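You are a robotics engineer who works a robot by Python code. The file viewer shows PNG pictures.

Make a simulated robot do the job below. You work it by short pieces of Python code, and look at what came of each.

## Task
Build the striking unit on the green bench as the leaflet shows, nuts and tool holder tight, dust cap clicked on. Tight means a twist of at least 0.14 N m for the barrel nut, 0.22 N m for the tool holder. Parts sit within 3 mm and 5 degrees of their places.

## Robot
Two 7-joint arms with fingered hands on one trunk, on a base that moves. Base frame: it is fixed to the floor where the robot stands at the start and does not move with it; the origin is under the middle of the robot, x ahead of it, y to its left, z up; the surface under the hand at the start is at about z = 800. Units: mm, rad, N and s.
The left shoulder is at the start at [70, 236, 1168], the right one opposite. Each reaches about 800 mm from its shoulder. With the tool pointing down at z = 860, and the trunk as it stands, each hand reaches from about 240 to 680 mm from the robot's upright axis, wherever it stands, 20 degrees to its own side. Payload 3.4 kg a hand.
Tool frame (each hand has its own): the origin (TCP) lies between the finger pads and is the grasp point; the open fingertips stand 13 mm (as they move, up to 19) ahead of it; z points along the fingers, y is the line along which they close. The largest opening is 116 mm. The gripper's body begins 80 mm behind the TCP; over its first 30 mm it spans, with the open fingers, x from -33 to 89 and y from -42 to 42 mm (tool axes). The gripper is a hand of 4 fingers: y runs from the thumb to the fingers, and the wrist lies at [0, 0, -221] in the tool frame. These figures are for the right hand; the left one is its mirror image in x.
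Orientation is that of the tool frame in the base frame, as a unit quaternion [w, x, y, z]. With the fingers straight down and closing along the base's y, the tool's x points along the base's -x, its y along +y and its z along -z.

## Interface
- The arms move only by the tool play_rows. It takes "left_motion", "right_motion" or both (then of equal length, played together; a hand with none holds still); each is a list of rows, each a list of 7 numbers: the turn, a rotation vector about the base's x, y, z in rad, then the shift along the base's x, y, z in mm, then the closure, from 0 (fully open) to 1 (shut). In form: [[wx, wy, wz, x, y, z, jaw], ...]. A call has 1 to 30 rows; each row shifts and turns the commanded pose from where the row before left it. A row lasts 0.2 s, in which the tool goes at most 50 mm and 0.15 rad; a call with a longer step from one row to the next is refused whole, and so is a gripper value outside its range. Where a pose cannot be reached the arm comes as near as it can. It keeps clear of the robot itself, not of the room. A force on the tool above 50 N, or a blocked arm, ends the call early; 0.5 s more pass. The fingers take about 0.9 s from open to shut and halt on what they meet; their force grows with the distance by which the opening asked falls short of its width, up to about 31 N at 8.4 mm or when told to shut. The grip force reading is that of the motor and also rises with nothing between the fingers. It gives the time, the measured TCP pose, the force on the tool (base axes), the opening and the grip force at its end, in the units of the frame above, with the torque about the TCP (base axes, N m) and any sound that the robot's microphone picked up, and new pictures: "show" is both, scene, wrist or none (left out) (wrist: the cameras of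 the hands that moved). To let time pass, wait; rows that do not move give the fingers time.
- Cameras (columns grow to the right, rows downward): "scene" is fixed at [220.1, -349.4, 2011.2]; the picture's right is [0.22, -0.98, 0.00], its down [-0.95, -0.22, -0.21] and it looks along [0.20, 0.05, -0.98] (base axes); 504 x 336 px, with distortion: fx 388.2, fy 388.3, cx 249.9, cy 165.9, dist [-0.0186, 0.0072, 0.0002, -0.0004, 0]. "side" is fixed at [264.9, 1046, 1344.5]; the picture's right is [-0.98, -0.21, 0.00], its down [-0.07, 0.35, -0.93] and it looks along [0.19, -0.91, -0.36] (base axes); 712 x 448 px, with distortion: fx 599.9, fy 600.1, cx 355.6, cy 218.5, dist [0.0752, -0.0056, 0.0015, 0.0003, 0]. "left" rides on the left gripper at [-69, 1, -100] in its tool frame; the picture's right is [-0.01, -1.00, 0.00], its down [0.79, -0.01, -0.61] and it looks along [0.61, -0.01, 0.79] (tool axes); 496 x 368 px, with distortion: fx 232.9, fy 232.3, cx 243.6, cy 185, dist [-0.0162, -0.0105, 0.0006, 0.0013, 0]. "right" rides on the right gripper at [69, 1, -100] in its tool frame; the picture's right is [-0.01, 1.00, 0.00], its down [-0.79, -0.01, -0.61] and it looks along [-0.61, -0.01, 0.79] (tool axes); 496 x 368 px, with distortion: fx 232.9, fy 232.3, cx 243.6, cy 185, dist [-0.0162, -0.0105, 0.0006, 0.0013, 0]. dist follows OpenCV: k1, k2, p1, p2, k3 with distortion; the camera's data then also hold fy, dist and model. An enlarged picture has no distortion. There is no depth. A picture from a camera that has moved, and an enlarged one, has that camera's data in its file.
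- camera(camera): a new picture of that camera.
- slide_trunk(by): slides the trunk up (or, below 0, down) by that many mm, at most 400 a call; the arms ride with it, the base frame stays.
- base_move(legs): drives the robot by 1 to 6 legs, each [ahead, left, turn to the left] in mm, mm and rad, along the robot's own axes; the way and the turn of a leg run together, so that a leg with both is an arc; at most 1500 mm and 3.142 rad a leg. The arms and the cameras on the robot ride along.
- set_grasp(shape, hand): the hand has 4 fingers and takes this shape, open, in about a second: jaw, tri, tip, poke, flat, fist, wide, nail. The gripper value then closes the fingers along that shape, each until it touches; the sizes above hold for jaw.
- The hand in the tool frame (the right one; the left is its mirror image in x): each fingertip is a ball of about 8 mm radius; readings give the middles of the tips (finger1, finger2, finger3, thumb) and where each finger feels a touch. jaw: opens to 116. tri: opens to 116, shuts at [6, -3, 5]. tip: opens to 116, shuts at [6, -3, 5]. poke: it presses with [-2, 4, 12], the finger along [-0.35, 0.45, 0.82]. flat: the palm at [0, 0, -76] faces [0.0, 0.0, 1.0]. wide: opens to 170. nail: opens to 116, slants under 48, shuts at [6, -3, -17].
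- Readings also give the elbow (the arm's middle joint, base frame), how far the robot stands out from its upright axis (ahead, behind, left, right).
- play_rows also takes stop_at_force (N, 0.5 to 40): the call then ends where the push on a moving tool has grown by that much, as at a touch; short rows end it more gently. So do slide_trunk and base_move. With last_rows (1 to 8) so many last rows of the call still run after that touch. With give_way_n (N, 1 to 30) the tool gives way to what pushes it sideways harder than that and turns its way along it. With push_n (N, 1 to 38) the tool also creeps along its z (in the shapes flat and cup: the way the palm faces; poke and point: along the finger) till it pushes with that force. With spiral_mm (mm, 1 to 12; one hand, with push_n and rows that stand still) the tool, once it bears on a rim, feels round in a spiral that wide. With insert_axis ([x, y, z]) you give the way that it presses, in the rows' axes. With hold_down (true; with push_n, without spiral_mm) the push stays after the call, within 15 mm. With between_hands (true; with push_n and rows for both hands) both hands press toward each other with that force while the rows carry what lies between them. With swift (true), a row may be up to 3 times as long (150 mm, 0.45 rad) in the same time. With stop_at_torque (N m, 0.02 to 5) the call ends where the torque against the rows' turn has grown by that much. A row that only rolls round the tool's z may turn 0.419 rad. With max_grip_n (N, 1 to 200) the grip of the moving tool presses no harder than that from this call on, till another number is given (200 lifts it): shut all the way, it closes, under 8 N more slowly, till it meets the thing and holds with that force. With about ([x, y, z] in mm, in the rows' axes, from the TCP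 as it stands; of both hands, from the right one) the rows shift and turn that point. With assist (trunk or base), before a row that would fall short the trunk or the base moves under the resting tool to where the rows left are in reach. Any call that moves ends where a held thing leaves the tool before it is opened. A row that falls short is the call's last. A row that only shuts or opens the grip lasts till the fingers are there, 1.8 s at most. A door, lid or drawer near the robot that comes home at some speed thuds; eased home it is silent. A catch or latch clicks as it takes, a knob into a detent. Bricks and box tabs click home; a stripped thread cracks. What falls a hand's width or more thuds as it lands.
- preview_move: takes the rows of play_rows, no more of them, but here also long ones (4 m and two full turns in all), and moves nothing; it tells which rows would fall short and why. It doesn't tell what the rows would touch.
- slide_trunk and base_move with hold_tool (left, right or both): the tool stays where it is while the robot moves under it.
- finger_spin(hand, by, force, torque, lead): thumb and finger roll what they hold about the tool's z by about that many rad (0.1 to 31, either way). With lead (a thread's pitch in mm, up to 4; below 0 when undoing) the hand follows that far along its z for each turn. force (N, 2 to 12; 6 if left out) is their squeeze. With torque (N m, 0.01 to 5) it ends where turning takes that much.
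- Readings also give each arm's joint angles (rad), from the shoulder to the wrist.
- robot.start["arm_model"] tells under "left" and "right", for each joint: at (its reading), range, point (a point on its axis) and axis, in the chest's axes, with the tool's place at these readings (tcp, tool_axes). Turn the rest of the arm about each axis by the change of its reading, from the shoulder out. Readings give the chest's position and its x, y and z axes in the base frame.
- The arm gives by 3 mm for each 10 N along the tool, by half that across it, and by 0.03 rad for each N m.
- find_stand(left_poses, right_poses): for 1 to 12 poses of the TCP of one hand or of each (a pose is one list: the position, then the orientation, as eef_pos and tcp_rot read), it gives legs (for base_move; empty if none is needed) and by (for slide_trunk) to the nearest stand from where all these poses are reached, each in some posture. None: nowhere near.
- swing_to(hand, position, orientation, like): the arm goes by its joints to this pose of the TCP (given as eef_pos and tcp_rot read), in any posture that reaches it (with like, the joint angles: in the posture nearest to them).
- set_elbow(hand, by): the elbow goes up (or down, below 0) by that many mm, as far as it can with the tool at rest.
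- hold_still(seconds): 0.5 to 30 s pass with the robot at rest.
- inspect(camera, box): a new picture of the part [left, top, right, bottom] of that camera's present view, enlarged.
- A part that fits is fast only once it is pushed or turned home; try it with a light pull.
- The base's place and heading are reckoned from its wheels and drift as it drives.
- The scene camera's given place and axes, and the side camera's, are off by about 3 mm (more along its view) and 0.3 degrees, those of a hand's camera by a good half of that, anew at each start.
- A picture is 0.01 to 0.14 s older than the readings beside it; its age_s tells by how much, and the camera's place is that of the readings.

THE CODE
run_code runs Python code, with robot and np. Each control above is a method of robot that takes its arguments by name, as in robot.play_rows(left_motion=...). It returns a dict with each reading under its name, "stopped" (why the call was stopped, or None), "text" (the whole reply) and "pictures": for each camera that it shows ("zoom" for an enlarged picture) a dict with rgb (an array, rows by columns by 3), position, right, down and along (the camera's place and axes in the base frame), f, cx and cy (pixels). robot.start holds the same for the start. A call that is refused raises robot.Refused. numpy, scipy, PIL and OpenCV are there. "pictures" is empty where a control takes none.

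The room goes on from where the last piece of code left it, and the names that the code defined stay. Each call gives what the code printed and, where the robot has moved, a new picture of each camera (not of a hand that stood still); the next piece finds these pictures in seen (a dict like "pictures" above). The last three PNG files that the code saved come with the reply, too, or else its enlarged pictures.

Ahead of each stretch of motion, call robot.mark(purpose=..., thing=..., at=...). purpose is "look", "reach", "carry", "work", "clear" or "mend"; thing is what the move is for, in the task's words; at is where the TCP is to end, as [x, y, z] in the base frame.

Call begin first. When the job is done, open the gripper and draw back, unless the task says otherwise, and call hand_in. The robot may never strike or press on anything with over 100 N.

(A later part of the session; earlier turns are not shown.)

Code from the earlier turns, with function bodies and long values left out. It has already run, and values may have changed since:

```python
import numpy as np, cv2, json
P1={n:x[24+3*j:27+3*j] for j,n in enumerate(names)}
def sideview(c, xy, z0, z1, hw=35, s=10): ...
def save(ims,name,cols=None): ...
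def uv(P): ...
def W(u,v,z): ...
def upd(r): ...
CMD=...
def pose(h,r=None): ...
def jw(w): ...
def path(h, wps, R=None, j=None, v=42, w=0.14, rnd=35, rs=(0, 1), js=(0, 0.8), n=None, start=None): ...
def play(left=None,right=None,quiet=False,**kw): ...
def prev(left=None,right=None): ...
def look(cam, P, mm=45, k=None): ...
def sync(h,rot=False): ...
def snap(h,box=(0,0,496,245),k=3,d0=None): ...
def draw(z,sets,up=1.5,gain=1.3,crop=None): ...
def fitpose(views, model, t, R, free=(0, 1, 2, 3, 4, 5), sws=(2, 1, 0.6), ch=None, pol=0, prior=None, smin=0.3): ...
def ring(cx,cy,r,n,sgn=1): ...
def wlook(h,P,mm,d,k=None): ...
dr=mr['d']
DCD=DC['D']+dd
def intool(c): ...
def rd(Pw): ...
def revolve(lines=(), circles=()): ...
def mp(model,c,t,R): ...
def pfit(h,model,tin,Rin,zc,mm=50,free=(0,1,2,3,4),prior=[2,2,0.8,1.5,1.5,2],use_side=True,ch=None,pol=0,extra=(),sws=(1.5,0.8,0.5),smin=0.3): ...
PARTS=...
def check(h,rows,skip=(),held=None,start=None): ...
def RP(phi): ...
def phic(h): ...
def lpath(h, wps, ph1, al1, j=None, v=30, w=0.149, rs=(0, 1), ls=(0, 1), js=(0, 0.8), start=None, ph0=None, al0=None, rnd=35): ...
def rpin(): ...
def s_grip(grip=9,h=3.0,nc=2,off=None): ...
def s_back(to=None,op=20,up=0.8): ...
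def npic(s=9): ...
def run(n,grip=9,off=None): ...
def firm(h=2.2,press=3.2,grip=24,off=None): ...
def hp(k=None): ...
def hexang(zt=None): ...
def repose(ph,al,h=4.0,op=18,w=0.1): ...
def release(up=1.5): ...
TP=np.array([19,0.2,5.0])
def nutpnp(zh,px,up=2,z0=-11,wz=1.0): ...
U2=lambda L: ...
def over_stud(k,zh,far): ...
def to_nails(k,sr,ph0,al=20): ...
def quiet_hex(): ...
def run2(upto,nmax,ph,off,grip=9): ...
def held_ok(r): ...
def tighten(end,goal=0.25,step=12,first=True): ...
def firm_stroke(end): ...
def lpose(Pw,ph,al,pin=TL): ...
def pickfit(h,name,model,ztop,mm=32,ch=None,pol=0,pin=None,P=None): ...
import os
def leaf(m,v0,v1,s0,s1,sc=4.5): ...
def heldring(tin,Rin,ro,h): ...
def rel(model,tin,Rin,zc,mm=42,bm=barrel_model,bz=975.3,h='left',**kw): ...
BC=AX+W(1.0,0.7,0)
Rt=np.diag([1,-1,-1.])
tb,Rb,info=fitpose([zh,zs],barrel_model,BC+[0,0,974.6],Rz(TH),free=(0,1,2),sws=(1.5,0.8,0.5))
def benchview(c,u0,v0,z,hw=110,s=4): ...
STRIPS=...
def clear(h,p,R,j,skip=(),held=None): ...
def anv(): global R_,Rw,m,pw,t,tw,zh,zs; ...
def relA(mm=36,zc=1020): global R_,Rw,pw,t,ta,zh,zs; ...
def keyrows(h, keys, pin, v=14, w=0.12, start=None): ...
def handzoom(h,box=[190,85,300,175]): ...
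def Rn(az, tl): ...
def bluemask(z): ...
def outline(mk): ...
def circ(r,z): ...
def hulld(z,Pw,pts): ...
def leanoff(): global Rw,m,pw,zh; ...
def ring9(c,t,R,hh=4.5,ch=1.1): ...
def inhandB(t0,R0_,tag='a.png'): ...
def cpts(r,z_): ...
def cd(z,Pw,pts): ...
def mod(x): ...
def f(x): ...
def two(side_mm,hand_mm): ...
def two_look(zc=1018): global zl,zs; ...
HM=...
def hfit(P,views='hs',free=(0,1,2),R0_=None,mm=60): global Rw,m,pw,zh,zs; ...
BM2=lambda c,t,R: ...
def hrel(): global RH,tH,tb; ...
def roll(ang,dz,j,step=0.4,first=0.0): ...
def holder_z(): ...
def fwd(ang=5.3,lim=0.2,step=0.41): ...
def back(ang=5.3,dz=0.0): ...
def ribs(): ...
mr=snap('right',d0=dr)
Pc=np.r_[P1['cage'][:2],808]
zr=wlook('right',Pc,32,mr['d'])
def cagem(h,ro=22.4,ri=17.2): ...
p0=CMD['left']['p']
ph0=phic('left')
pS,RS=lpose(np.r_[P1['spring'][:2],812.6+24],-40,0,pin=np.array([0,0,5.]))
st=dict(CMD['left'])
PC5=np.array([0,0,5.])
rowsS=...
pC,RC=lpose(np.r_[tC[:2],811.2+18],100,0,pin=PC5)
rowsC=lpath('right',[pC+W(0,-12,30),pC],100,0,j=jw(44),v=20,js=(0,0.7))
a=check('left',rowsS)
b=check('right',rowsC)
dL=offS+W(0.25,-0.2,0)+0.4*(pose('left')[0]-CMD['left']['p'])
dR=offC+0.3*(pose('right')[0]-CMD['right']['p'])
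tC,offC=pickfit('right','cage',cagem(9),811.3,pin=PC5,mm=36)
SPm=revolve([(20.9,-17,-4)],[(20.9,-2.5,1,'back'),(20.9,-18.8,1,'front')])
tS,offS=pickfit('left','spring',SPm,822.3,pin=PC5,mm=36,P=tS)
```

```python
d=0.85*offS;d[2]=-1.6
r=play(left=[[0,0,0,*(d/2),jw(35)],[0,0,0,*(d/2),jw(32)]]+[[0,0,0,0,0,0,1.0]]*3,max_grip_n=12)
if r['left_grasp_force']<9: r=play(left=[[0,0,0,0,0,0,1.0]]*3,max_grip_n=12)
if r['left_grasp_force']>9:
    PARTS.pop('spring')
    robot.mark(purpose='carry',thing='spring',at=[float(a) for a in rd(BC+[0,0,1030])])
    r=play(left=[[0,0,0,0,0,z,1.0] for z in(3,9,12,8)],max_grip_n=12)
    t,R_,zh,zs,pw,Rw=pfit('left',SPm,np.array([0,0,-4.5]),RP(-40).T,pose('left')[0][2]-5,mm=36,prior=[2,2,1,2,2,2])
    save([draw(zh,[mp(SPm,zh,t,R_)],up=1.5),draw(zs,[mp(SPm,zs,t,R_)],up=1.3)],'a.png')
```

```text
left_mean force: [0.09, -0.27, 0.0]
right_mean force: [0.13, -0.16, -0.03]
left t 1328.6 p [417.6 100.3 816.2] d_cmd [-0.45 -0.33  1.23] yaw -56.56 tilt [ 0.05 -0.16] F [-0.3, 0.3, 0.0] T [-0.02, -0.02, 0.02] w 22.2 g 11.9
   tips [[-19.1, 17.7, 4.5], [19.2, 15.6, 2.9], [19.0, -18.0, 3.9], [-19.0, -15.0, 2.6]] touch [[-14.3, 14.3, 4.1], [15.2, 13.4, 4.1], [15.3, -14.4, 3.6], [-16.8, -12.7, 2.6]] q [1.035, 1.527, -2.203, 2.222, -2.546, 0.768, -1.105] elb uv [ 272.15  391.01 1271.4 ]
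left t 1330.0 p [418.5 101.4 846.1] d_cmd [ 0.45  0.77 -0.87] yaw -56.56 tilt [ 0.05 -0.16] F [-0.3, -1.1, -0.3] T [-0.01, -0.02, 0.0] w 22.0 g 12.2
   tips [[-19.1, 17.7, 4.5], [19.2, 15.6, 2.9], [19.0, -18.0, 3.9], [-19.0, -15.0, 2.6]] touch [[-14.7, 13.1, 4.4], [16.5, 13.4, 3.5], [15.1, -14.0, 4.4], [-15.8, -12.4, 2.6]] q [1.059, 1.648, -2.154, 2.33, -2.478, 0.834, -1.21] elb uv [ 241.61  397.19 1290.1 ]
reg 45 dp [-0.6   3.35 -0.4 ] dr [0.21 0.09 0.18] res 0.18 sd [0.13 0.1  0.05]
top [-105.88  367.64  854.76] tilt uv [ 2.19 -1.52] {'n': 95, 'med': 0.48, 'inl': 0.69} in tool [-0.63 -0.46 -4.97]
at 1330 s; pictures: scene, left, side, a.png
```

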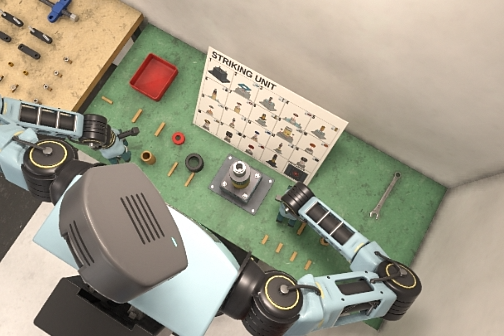

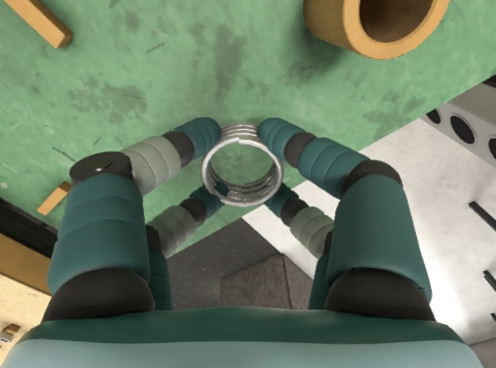

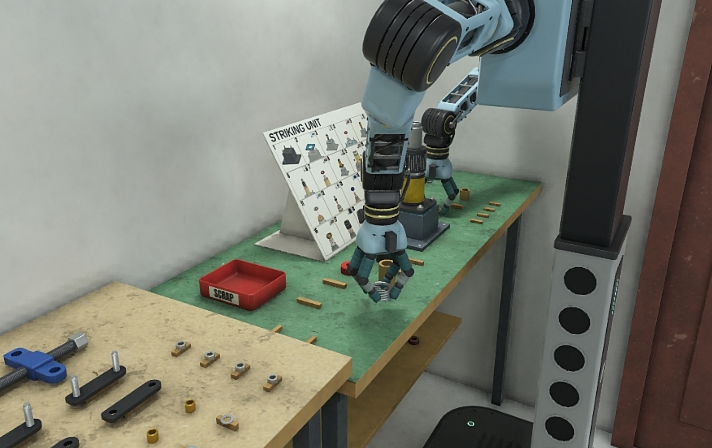

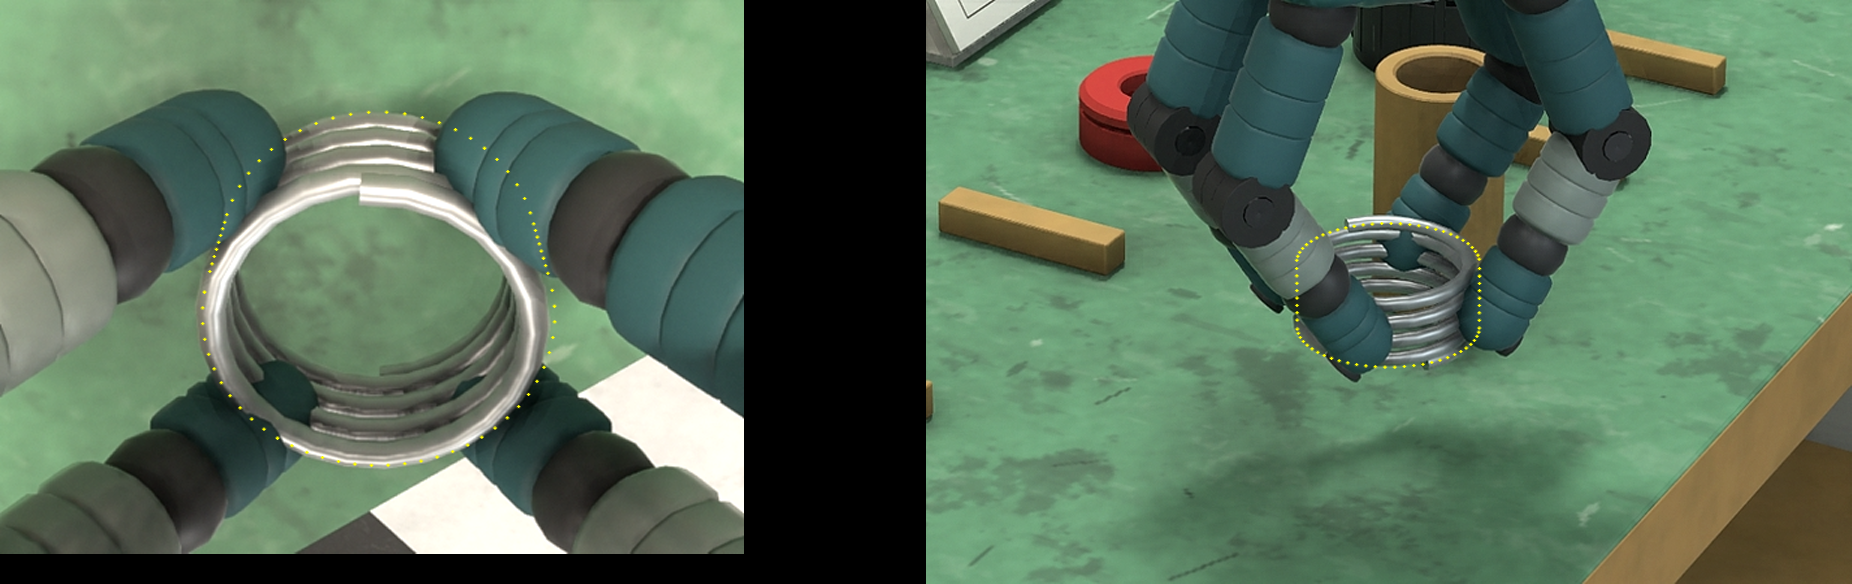

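```python
tinS=np.array([-0.3,-0.1,-5.0]);RinS=RP(-40).T
HS=heldring(tinS,RinS,21,20);p0=CMD['left']['p'];p1=rd(BC+[0,0,1072.2+9+15])
rows=lpath('left',[p0+W(50,10,65),W(540,130,1050),p1+W(22,80,10),p1],-40,0,v=36,rnd=70,ph0=phic('left')-360)
a=check('left',rows,held=HS)
HT=revolve([(16.25,-55,-30),(28.2,-106,-62)],[(28.2,-58.6,1,'front')])
def srel(model,tin,Rin,h='left',mm=45,**kw):
    global t,R_,zh,zs,pw,Rw,tb
    t,R_,zh,zs,pw,Rw=pfit(h,model,tin,Rin,pose(h)[0][2]-25,mm=mm,**kw)
    tb,Rb,info=fitpose([zh,zs],HT,BC+[0,0,1072.2],np.eye(3),free=(0,1),sws=(1.5,0.8,0.5));print('holder',uv(tb-BC),info,'part-holder',uv(t-tb))
    save([draw(zh,[mp(model,zh,t,R_),mp(HM,zh,tb,Rb)],up=1.6),draw(zs,[mp(model,zs,t,R_),mp(HM,zs,tb,Rb)],up=1.3)],'a.png')
if a[0]>4 and a[1]>250 and prev(left=rows):
    r=play(left=rows,max_grip_n=7)
    if not r['stopped']: srel(SPm,tinS,RinS,prior=[2,2,1,1.5,1.5,2])
```

```text
left 17 rows; nearest [('tower', (9.9, 17)), ('pstand', (29.8, 1)), ('bench', (38.5, 1)), ('strips', (81.6, 1))] wrist dist 255 351
preview: ['every row is in reach']
left t 1335.0 p [ 405.1 -283.3 1093.6] d_cmd [-1.74 -0.06 -0.27] yaw -56.56 tilt [ 0.05 -0.16] F [-0.7, 1.0, -0.3] T [0.01, 0.02, -0.02] w 22.0 g 6.4
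   tips [[-19.1, 17.7, 4.5], [19.4, 15.9, 3.2], [19.0, -18.0, 3.9], [-18.8, -16.5, 3.6]] touch [[-14.3, 14.2, 5.1], [16.5, 12.9, 2.9], [15.4, -13.7, 3.4], [-16.1, -13.2, 4.4]] q [1.581, 0.225, -1.541, 2.066, -1.55, 1.593, -0.41] elb uv [ 522.04  158.8  1307.1 ]
reg 209 dp [-0.61  4.3  -0.59] dr [0.09 0.08 0.24] res 0.08 sd [0.05 0.04 0.02]
top [   0.37   -0.09 1100.53] tilt uv [ 1.01 -0.3 ] {'n': 86, 'med': 0.36, 'inl': 0.76} in tool [-0.45  0.7  -5.15]
holder [   0.01   -0.43 1072.2 ] {'n': 151, 'med': 0.59, 'inl': 0.85} part-holder [-0.64 -0.36 28.33]
at 1335 s; pictures: scene, left, side, a.png
```

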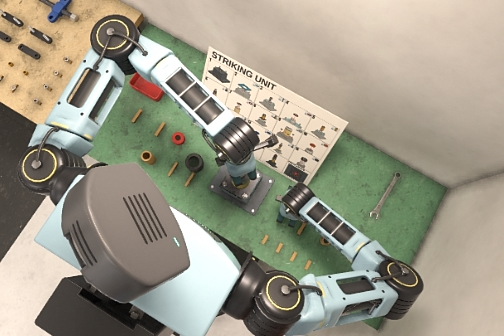

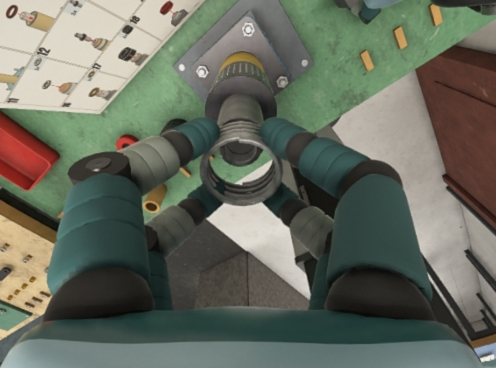

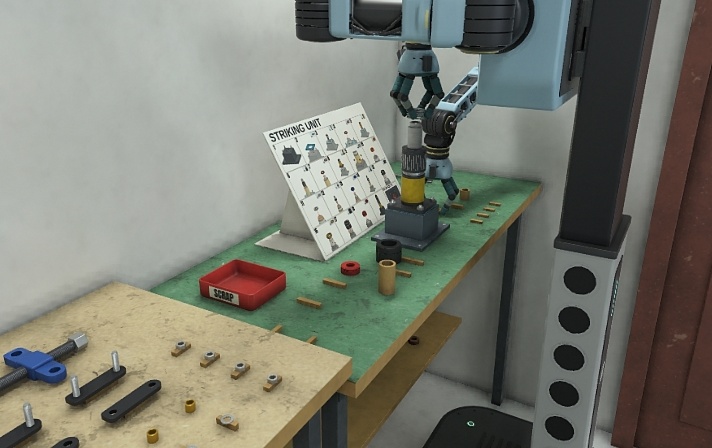

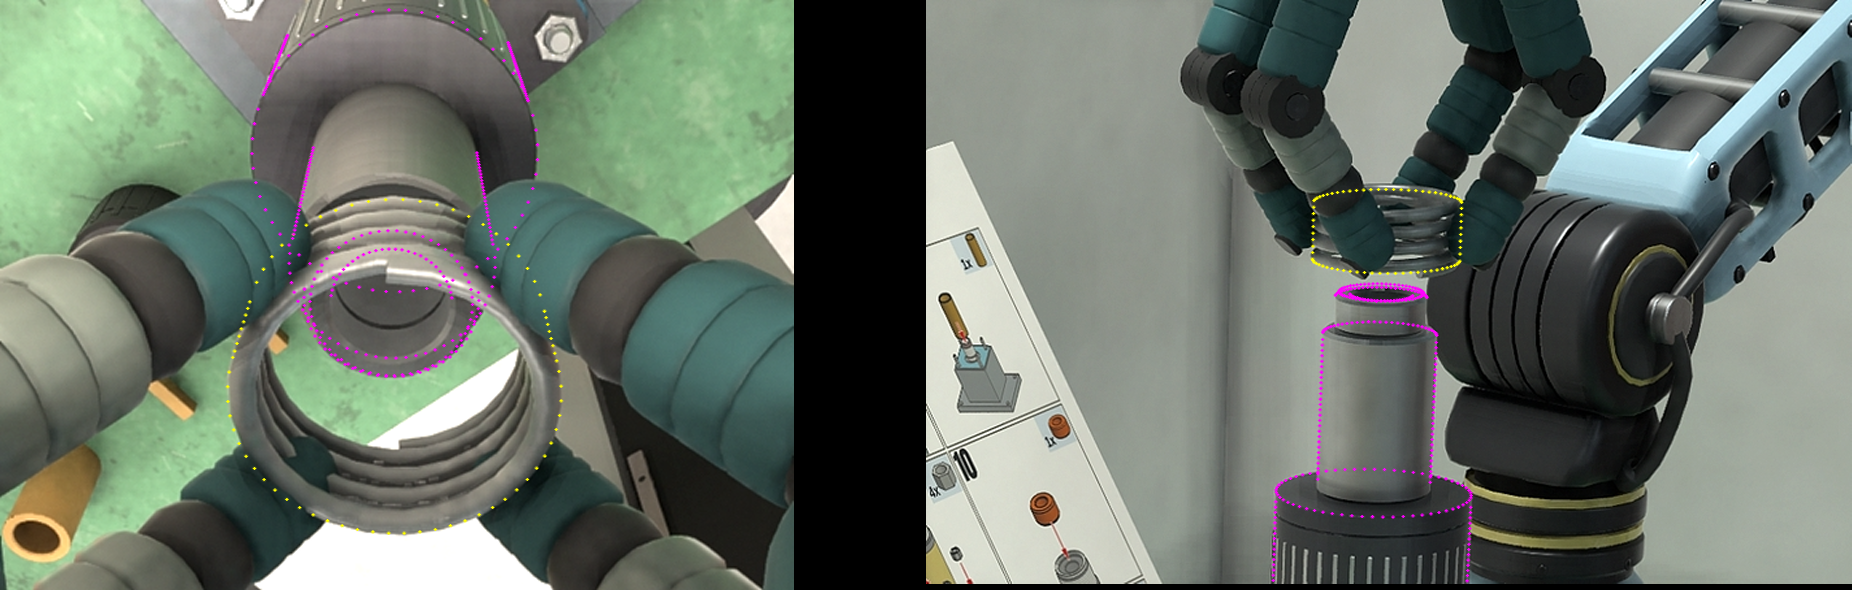

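```python
d=W(0.7,0.35,0)
rows=[[0,0,0,d[0]/2,d[1]/2,-4,1],[0,0,0,d[0]/2,d[1]/2,-5,1]]+[[0,0,0,0,0,-5,1]]*1+[[0,0,0,0,0,-3,1]]*3+[[0,0,0,0,0,-5,1]]*7+[[0,0,0,0,0,-3,1],[0,0,0,0,0,-2,1]]
r=play(left=rows,max_grip_n=7,stop_at_force=3.5)
if r['stopped']: sync('left')
t,R_,zh,zs,pw,Rw=pfit('left',SPm,tinS,RinS,pose('left')[0][2]-10,mm=40,prior=[2,2,1,1.5,1.5,2])
save([draw(zh,[mp(SPm,zh,t,R_)],up=1.6),sideview(zs,BC[:2],995,1065,hw=40,s=10)],'a.png')
```

```text
left t 1338.7 p [ 407.2 -283.6 1032.9] d_cmd [-0.41 -0.48  2.03] yaw -56.56 tilt [ 0.05 -0.16] F [-1.3, -0.7, 0.7] T [0.02, 0.01, 0.01] w 22.0 g 7.0
   tips [[-19.1, 17.7, 4.5], [18.7, 16.0, 3.3], [19.0, -18.0, 3.9], [-18.8, -16.5, 3.6]] touch [[-15.4, 13.6, 4.0], [16.0, 13.2, 4.4], [15.1, -13.9, 3.6], [-15.7, -13.4, 3.9]] q [1.492, 0.229, -1.676, 2.051, -1.7, 1.497, -0.419] elb uv [ 519.24  157.38 1280.8 ]
reg 172 dp [-1.48  4.13 -1.14] dr [0.06 0.08 0.07] res 0.08 sd [0.05 0.03 0.02]
top [   1.72    0.99 1039.04] tilt uv [ 0.64 -0.05] {'n': 74, 'med': 0.36, 'inl': 0.82} in tool [-0.6   0.34 -4.89]
at 1339 s; pictures: scene, left, side, a.png
```

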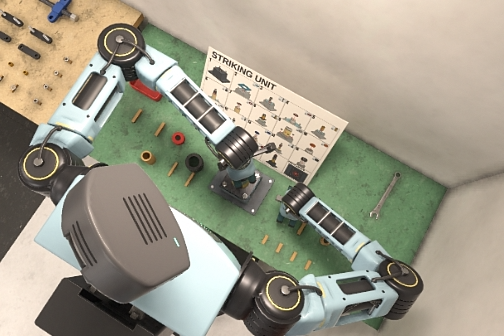

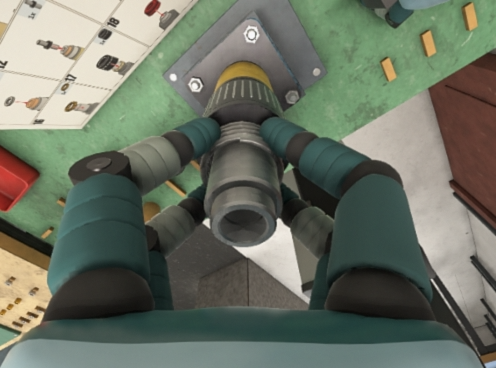

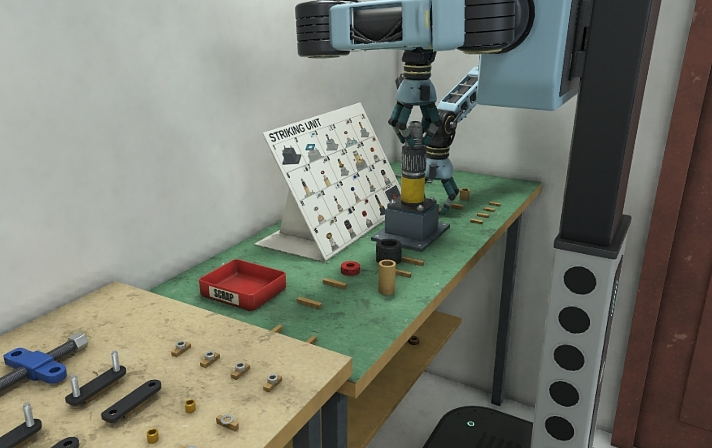

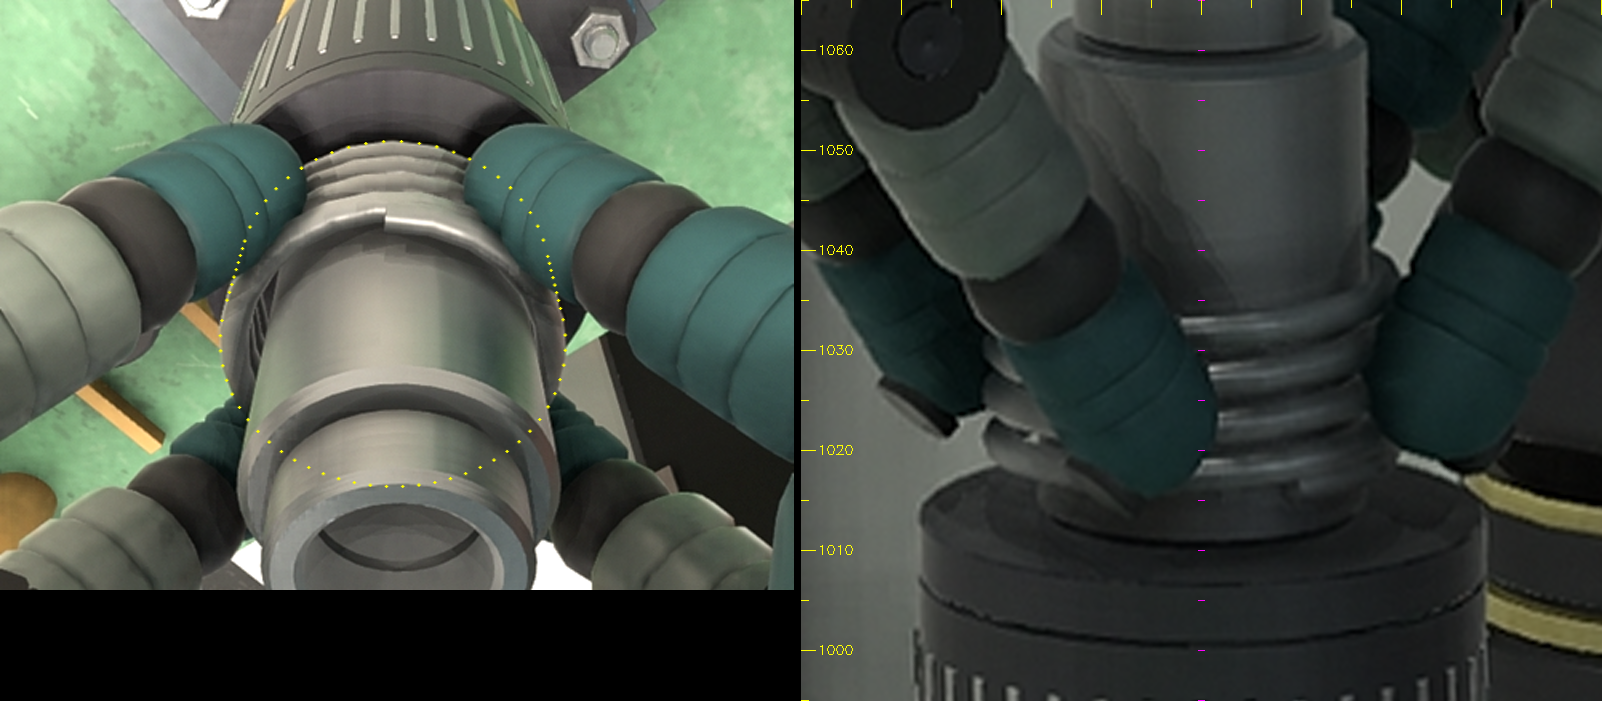

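```python
d=W(-0.5,-0.3,0)
r=play(left=[[0,0,0,d[0],d[1],-2.6,1],[0,0,0,0,0,-1.9,1]],max_grip_n=7)
robot.mark(purpose='clear',thing='spring',at=[float(a) for a in pose('left')[0]+[0,0,66]])
r=play(left=[[0,0,0,0,0,0,jw(44)]],max_grip_n=7,quiet=True)
TOWER=[(27,954),(28.4,1014.2),(21.5,1034.5),(16.3,1061),(13,1072.2)]
p0=CMD['left']['p'];tSl=W(455.1,15.8,842)
for ph in(-40,-20,0,24):
    p,R=lpose(tSl-[0,0,12],ph,0,pin=PC5);print(ph,sorted([(round(v),k) for k,v in clear('left',p,R,jw(60),skip=('sleeve',)).items()])[:3])
pL,RLv=lpose(tSl+[0,0,8],-20,0,pin=PC5)
rowsL=lpath('left',[p0+W(0,0,72),p0+W(18,95,62),pL+W(22,0,95),pL],-20,0,j=jw(64),v=40,js=(0.1,0.7),rnd=40,ph0=phic('left')-360)
a=check('left',rowsL)
if a[0]>3 and a[1]>250 and prev(left=rowsL):
    robot.mark(purpose='reach',thing='sleeve',at=[float(a) for a in pL-[0,0,20]])
    r=play(left=rowsL,max_grip_n=12)
    SL=revolve([(27.5,-36,-6)],[(27.4,-2,1,'back'),(25.4,0,1,'front'),(17.7,0,-1,'all')])
    P1['sleeve']=tSl;tSl,offL=pickfit('left','sleeve',SL,842.2,pin=PC5,mm=42)
    zs=wlook('side',BC+[0,0,1040],45,DCD);save([sideview(zs,BC[:2],995,1085,hw=40,s=10)],'b.png')
```

```text
left t 1339.8 p [ 407.8 -281.3 1026.5] d_cmd [0.76 1.95 0.13] yaw -56.56 tilt [ 0.05 -0.16] F [-0.6, -1.3, 1.9] T [-0.02, 0.02, 0.01] w 22.8 g 6.9
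   tips [[-19.6, 18.5, 2.8], [19.6, 15.6, 3.2], [19.0, -18.0, 3.9], [-18.8, -16.5, 3.6]] touch [[-14.8, 14.2, 2.5], [16.6, 13.0, 3.3], [14.5, -14.2, 4.2], [-16.4, -12.9, 3.5]] q [1.484, 0.229, -1.686, 2.049, -1.712, 1.489, -0.421] elb uv [ 520.62  156.35 1274.2 ]
-40 [(11, 'strips'), (20, 'bench'), (31, 'base')]
-20 [(15, 'strips'), (20, 'bench'), (30, 'base')]
0 [(15, 'strips'), (20, 'bench'), (32, 'cap')]
24 [(20, 'bench'), (20, 'strips'), (30, 'base')]
left 12 rows; nearest [('tower', (4.3, 3)), ('sleeve', (10.1, 12)), ('strips', (33.6, 12)), ('bench', (39.7, 12))] wrist dist 281 353
preview: ['every row is in reach']
left t 1344.7 p [ 436.  -126.8  856. ] d_cmd [-1.62  0.13  3.34] yaw -36.47 tilt [ 0.04 -0.25] F [-0.1, 1.1, 0.0] T [0.01, 0.0, 0.03] w 62.7 g 0.0
   tips [[-19.3, 38.9, 4.6], [18.7, 39.7, 3.8], [18.8, -40.1, 3.4], [-19.9, -40.1, 3.8]] touch None q [1.115, 0.764, -1.97, 2.162, -2.288, 1.215, -0.3] elb uv [ 438.74  292.25 1202.3 ]
reg 37 dp [-1.93  2.91  1.05] dr [0.02 0.04 0.2 ] res 0.20 sd [0.08 0.13 0.09]
part uv [454.58  16.4  842.2 ] {'n': 151, 'med': 0.53, 'inl': 0.7} pw-read [1.18 1.8  2.14]
part-pin uv [  0.1    2.03 -10.94]
at 1345 s; pictures: scene, left, side, a.png, b.png
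```

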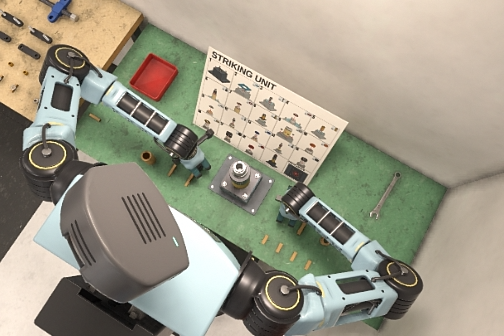

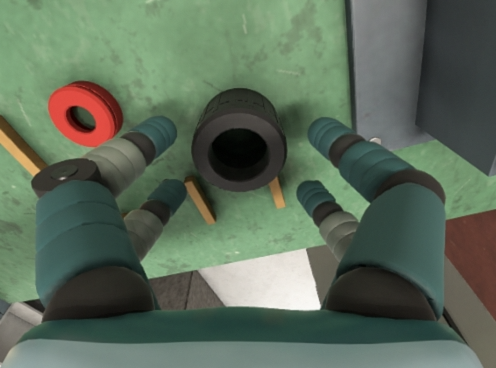

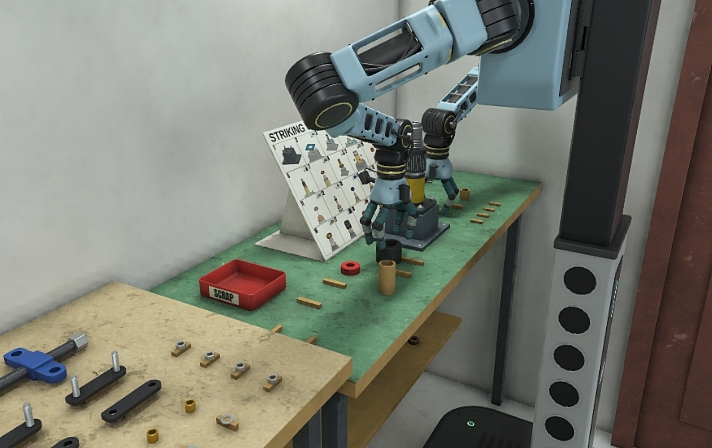

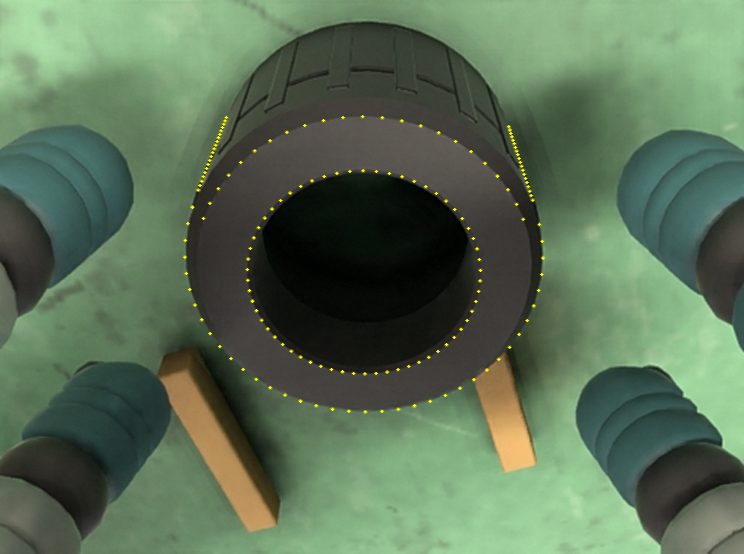

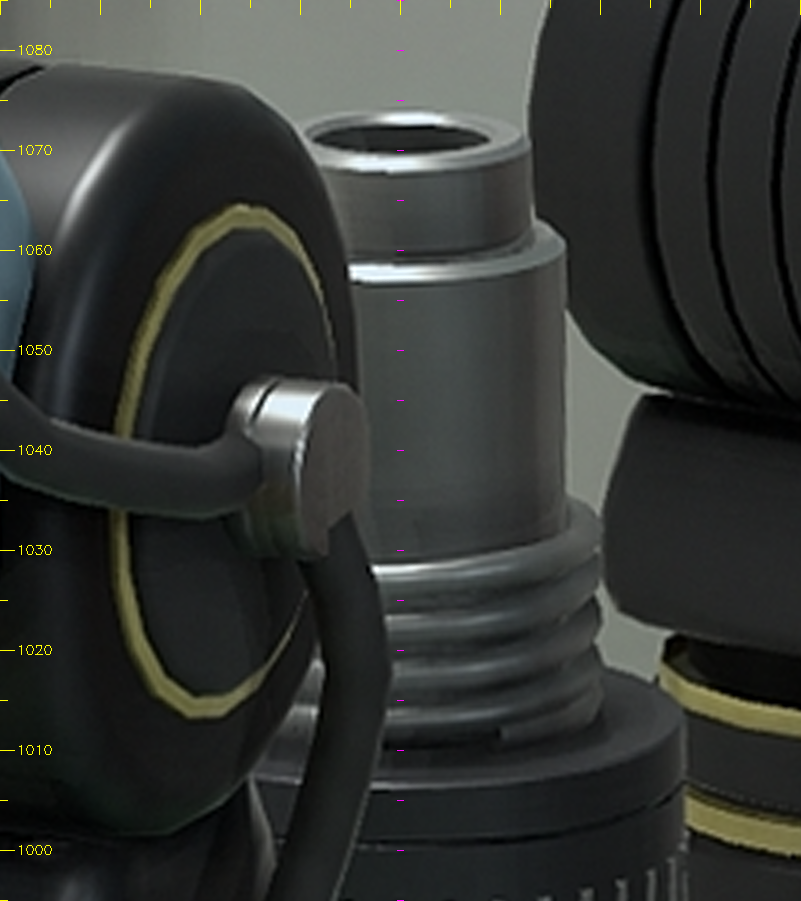

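```python
dL=offL+0.4*(pose('left')[0]-CMD['left']['p']);dL[2]=-21.5
dR=0.8*offC;dR[2]=-1.2
r=play(left=path('left',[CMD['left']['p']+dL],j=jw(58),n=4),right=path('right',[CMD['right']['p']+dR],j=jw(38),n=4),max_grip_n=8,quiet=True)
robot.mark(purpose='reach',thing='ball cage',at=[float(a) for a in pose('right')[0]-[0,0,2]])
r=play(right=[[0,0,0,0,0,0,jw(38)]]*4,push_n=5,max_grip_n=8);sync('right')
tC,offC=pickfit('right','cage',cagem(9),811.3,pin=PC5,mm=36);ot=pose('right')[1].T@offC;print('in tool',ot)
if np.abs(ot[:2]).max()<1.2:
    r=play(right=[[0,0,0,0,0,0,1.0]]*8,push_n=6,max_grip_n=8);sync('right')
    tC,offC=pickfit('right','cage',cagem(9),811.3,pin=PC5,mm=36,P=tC);ot=pose('right')[1].T@offC;print('in tool',ot)
```

```text
left_mean force: [0.0, 0.16, 0.03]
right_mean force: [0.09, -0.52, 3.24]
right t 1347.1 p [ 368.1 -445.9  812.8] d_cmd [ 0.5  -2.9  -1.38] yaw 81.81 tilt [ 0.15 -0.17] F [0.1, -1.2, 6.5] T [0.02, 0.04, -0.01] w 38.5 g 0.1
   tips [[18.8, 26.5, 5.1], [-19.1, 27.3, 4.5], [-18.5, -26.3, 4.7], [19.0, -27.0, 5.0]] touch [[18.1, 29.2, 13.5], [-19.4, 30.2, 13.3], [-18.9, -30.0, 14.0], [17.7, -29.7, 13.7]] q [0.941, 0.955, -1.827, 2.014, -2.311, 1.093, 1.134] elb uv [ 396.38 -556.58 1192.7 ]
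reg 14 dp [3.78 0.87 1.81] dr [-0.02  0.14  0.17] res 0.16 sd [0.09 0.09 0.09]
part uv [ 486.94 -307.59  811.3 ] {'n': 135, 'med': 0.51, 'inl': 0.8} pw-read [2.28 3.32 3.55]
part-pin uv [-0.86  0.85 -0.05]
in tool [-0.98  0.71  0.05]
left_mean force: [0.03, -0.02, 0.08]
right_mean force: [0.21, -0.05, 6.02]
right t 1349.1 p [ 368.3 -445.5  812.7] d_cmd [ 0.2  0.4 -0.1] yaw 81.81 tilt [0.25 0.06] F [0.2, 0.5, 5.5] T [0.1, -0.01, -0.02] w 26.8 g 8.2
   tips [[18.6, 20.3, 4.0], [-19.0, 21.4, 4.1], [-19.2, -20.6, 3.5], [19.6, -19.3, 4.4]] touch [[16.2, 16.3, 5.7], [-16.1, 18.3, 5.7], [-15.8, -17.6, 7.2], [14.1, -16.0, 5.3]] q [0.939, 0.955, -1.827, 2.014, -2.313, 1.091, 1.134] elb uv [ 396.38 -556.58 1192.7 ]
reg 12 dp [3.32 0.93 1.6 ] dr [-0.02  0.13 -0.  ] res 0.27 sd [0.21 0.2  0.17]
part uv [ 487.2  -307.36  811.3 ] {'n': 116, 'med': 0.51, 'inl': 0.75} pw-read [2.11 3.23 3.52]
part-pin uv [-0.54  0.75  0.08]
in tool [-0.83  0.41 -0.08]
at 1349 s; pictures: scene, right, left, side, a.png
```

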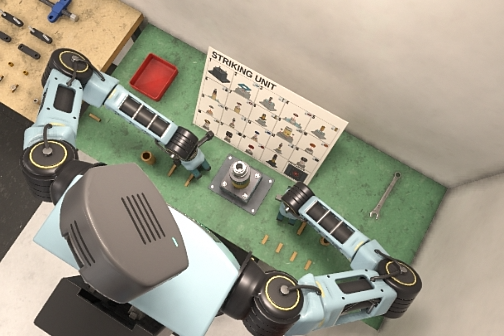

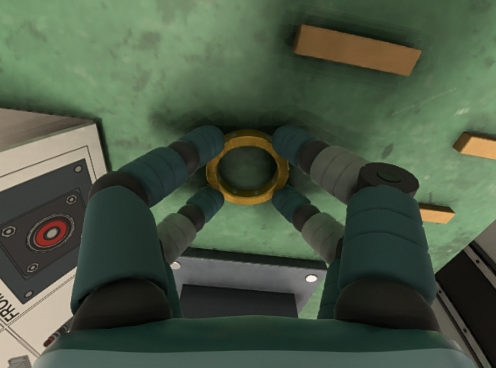

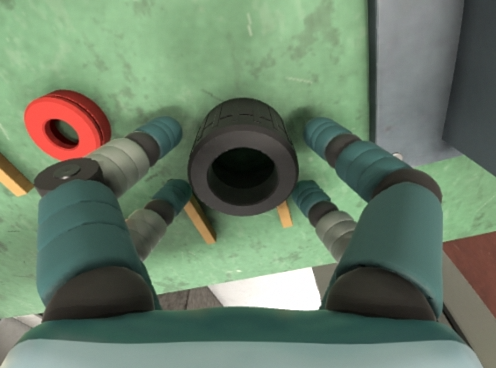

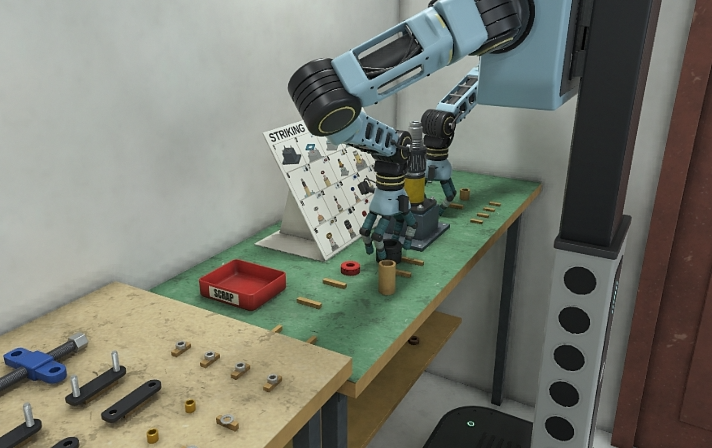

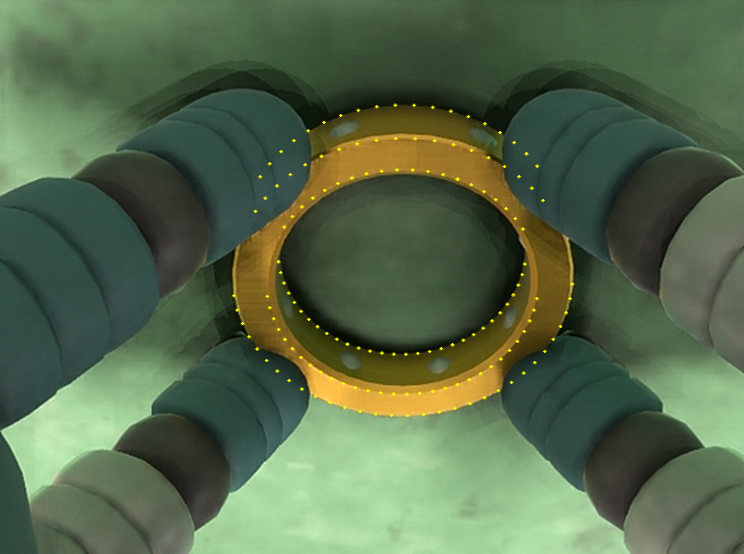

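```python
r=play(right=[[0,0,0,0,0,0,1.0]]*6,push_n=18,max_grip_n=8);sync('right')
def slopes(h,r):
    T=np.array(r[h+'_fingertips']);o=[]
    for a,b in zip(T,r.get(h+'_touch') or [None]*4):
        o.append(None if b is None else round(float(np.degrees(np.arctan2(b[2]-a[2],np.hypot(b[0]-a[0],b[1]-a[1]))))))
    return o
print(slopes('right',r))
tC,offC=pickfit('right','cage',cagem(9),811.3,pin=PC5,mm=36,P=tC);ot=pose('right')[1].T@offC;print('in tool',ot)
```

```text
left_mean force: [0.08, 0.02, -0.04]
right_mean force: [-0.87, -0.92, 15.24]
right t 1350.5 p [ 368.2 -445.5  812.4] d_cmd [-0.1  0.  -0.3] yaw 81.81 tilt [0.17 0.15] F [-0.8, -1.5, 16.5] T [0.05, 0.06, -0.03] w 27.0 g 7.9
   tips [[18.6, 20.3, 4.0], [-19.0, 21.4, 4.1], [-19.2, -20.6, 3.5], [19.6, -19.3, 4.4]] touch [[17.0, 18.2, 8.0], [-17.3, 19.1, 7.8], [-17.3, -19.7, 8.3], [14.3, -16.2, 4.7]] q [0.939, 0.955, -1.824, 2.009, -2.307, 1.087, 1.127] elb uv [ 396.38 -556.58 1192.7 ]
[57, 52, 66, 3]
reg 13 dp [3.3  0.93 1.55] dr [-0.    0.14 -0.  ] res 0.21 sd [0.14 0.14 0.13]
part uv [ 487.21 -307.37  811.3 ] {'n': 113, 'med': 0.49, 'inl': 0.76} pw-read [2.1  3.25 3.55]
part-pin uv [-0.42  0.75  0.35]
in tool [-0.81  0.29 -0.35]
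at 1350 s; pictures: scene, side, a.png
```

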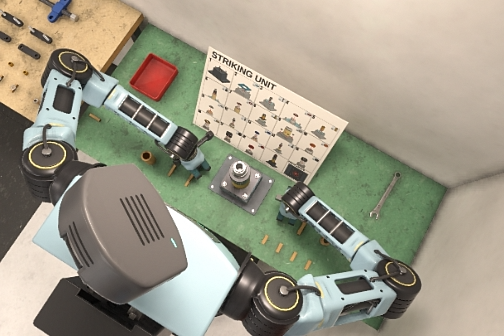

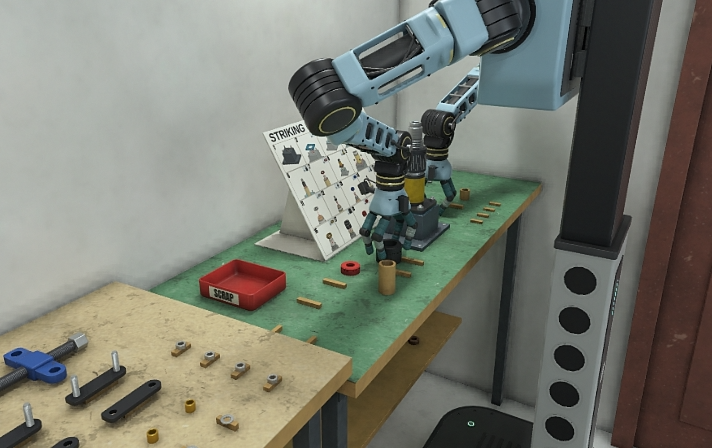

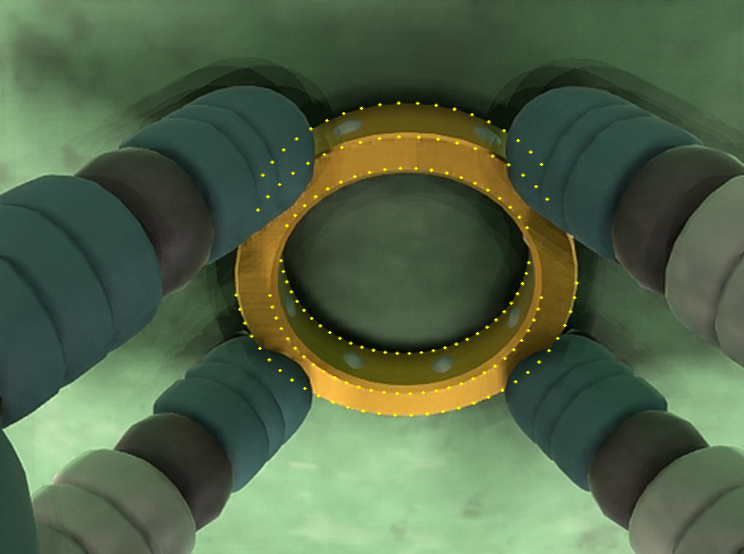

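```python
PARTS.pop('cage')
robot.mark(purpose='carry',thing='ball cage',at=[float(a) for a in rd(BC+[0,0,1046])])
r=play(right=[[0,0,0,0,0,z,1.0] for z in(3,4,6,6)],max_grip_n=8);print(slopes('right',r))
zA=intool(look('right',pose('right')[0]+pose('right')[1]@[0,0,7],34))
t,R_,info=fitpose([zA],cagem(9),[-0.8,0.3,4.8],Rt,free=(0,1,2,3,4),sws=(1.2,0.6,0.4),prior=[2,2,1,3,3,2]);print(t,np.degrees(R_[:2,2]),info)
r=upd(robot.hold_still(seconds=0.5));print(slopes('right',r),r['right_touch'],r['right_fingertips'])
mr=snap('right',d0=dr);z_=wlook('right',W(451,-372,810),45,mr['d'])
save([draw(zA,[mp(cagem(9),zA,t,R_)],up=1.8),benchview(z_,451,-372,810.7,hw=35,s=9)],'a.png')
```

```text
STOPPED stopped in row 4 (right hand): the held thing left the tool; the commanded pose is now the measured one
stopped in row 4 (right hand): the held thing left the tool; the commanded pose is now the measured one
right t 1352.0 p [ 366.4 -445.6  823.5] d_cmd [-1.8 -0.1 -7.9] yaw 81.81 tilt [ 0.16 -0.01] F [0.0, 0.7, -0.6] T [0.0, 0.03, 0.0] w 12.3 g 8.3
   tips [[19.6, 5.7, 0.9], [-18.4, 6.9, 1.3], [-19.5, -5.7, 1.1], [18.7, -8.0, 2.3]] touch None q [0.951, 0.979, -1.813, 2.056, -2.3, 1.119, 1.133] elb uv [ 392.63 -560.62 1197.4 ]
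[None, None, None, None]
[-1.13  0.37  5.47] [ 1.37 -4.54] {'n': 87, 'med': 0.75, 'inl': 0.59}
Traceback (most recent call last):
  File "code291", line 6, in <module>
    r=upd(robot.hold_still(seconds=0.5));print(slopes('right',r),r['right_touch'],r['right_fingertips'])
                                                                 ~^^^^^^^^^^^^^^^
KeyError: 'right_touch'
at 1353 s; pictures: scene, right, side, 3699_zoom.png
```

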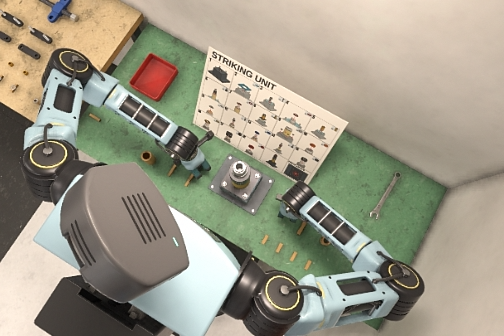

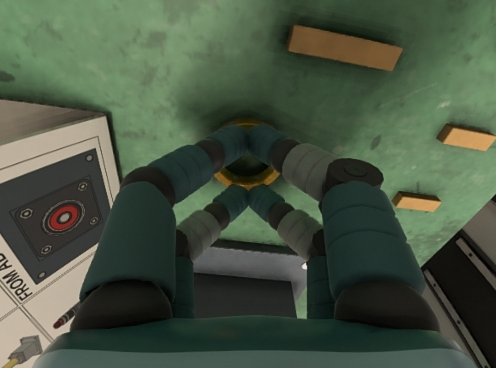

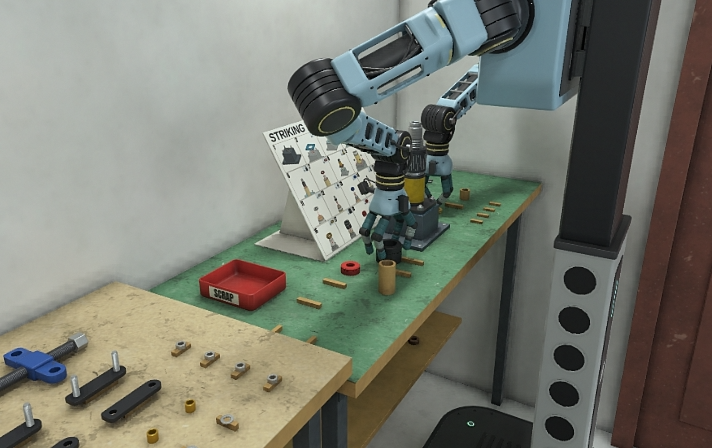

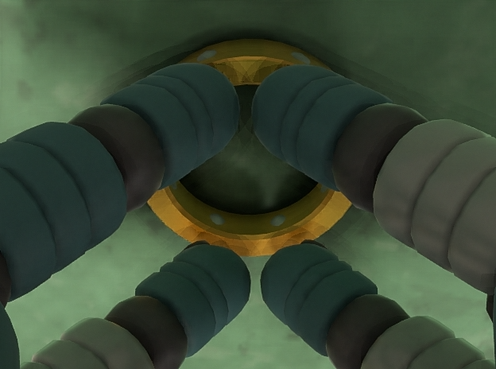

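```python
sync('right',rot=False);PARTS['cage']=(uv(tC)[:2],22.5,811.3)
STRIPS.append(([426,-377,802],[477,-367,811]))
pC,RC=lpose(np.r_[tC[:2],811.0+4],150,0,pin=TP)
robot.mark(purpose='mend',thing='ball cage',at=[float(a) for a in pC-[0,0,4]])
r=play(right=[[0,0,0,0,0,3,jw(14)]],max_grip_n=5,quiet=True)
r=upd(robot.set_grasp(shape='tip',hand='right'));CMD['right']['j']=0.0
tC,offC=pickfit('right','cage',cagem(9),811.3,pin=TP,mm=36,P=tC);P1['cage']=tC.copy()
pC,RC=lpose(np.r_[tC[:2],811.0+4],150,0,pin=TP)
rows=lpath('right',[pC+[0,0,12],pC],150,0,j=jw(54),v=12,rs=(0,0.7),js=(0,0.6),rnd=8)
a=check('right',rows)
if a[0]>1 and prev(right=rows):
    r=play(right=rows,max_grip_n=5)
    tC,offC=pickfit('right','cage',cagem(9),811.3,pin=TP,mm=36,P=tC);print('in tool',pose('right')[1].T@offC)
```

```text
reg 34 dp [3.89 2.72 1.11] dr [-0.18  0.06  0.04] res 0.12 sd [0.07 0.05 0.03]
part uv [ 486.97 -309.54  811.3 ] {'n': 136, 'med': 0.47, 'inl': 0.77} pw-read [2.13 2.89 2.5 ]
part-pin uv [ -2.67  18.5  -15.08]
right 10 rows; nearest [('cage', (3.0, 10)), ('bench', (4.7, 10)), ('leaflet', (13.5, 1)), ('strips', (15.7, 3))] wrist dist 340 348
preview: ['every row is in reach']
right t 1357.3 p [ 355.3 -433.3  819.6] d_cmd [ 0.37 -1.26  1.92] yaw 131.84 tilt [-0.06  0.15] F [0.6, -0.9, -0.6] T [0.0, -0.03, 0.0] w 53.9 g 0.1
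   tips [[18.9, 34.2, 3.9], [-19.0, 34.8, 4.7], [-19.1, -34.4, 5.0], [18.5, -35.0, 4.0]] touch None q [1.051, 0.935, -1.969, 2.073, -2.32, 1.072, 0.367] elb uv [ 405.06 -552.22 1204.9 ]
reg 16 dp [4.78 4.59 2.03] dr [-0.19  0.11  0.22] res 0.13 sd [0.16 0.19 0.32]
part uv [ 487.13 -309.29  811.3 ] {'n': 127, 'med': 0.47, 'inl': 0.8} pw-read [2.46 4.   3.05]
part-pin uv [-0.93  0.03 -6.37]
in tool [-0.8   0.45  6.37]
at 1357 s; pictures: scene, right, side, a.png
```

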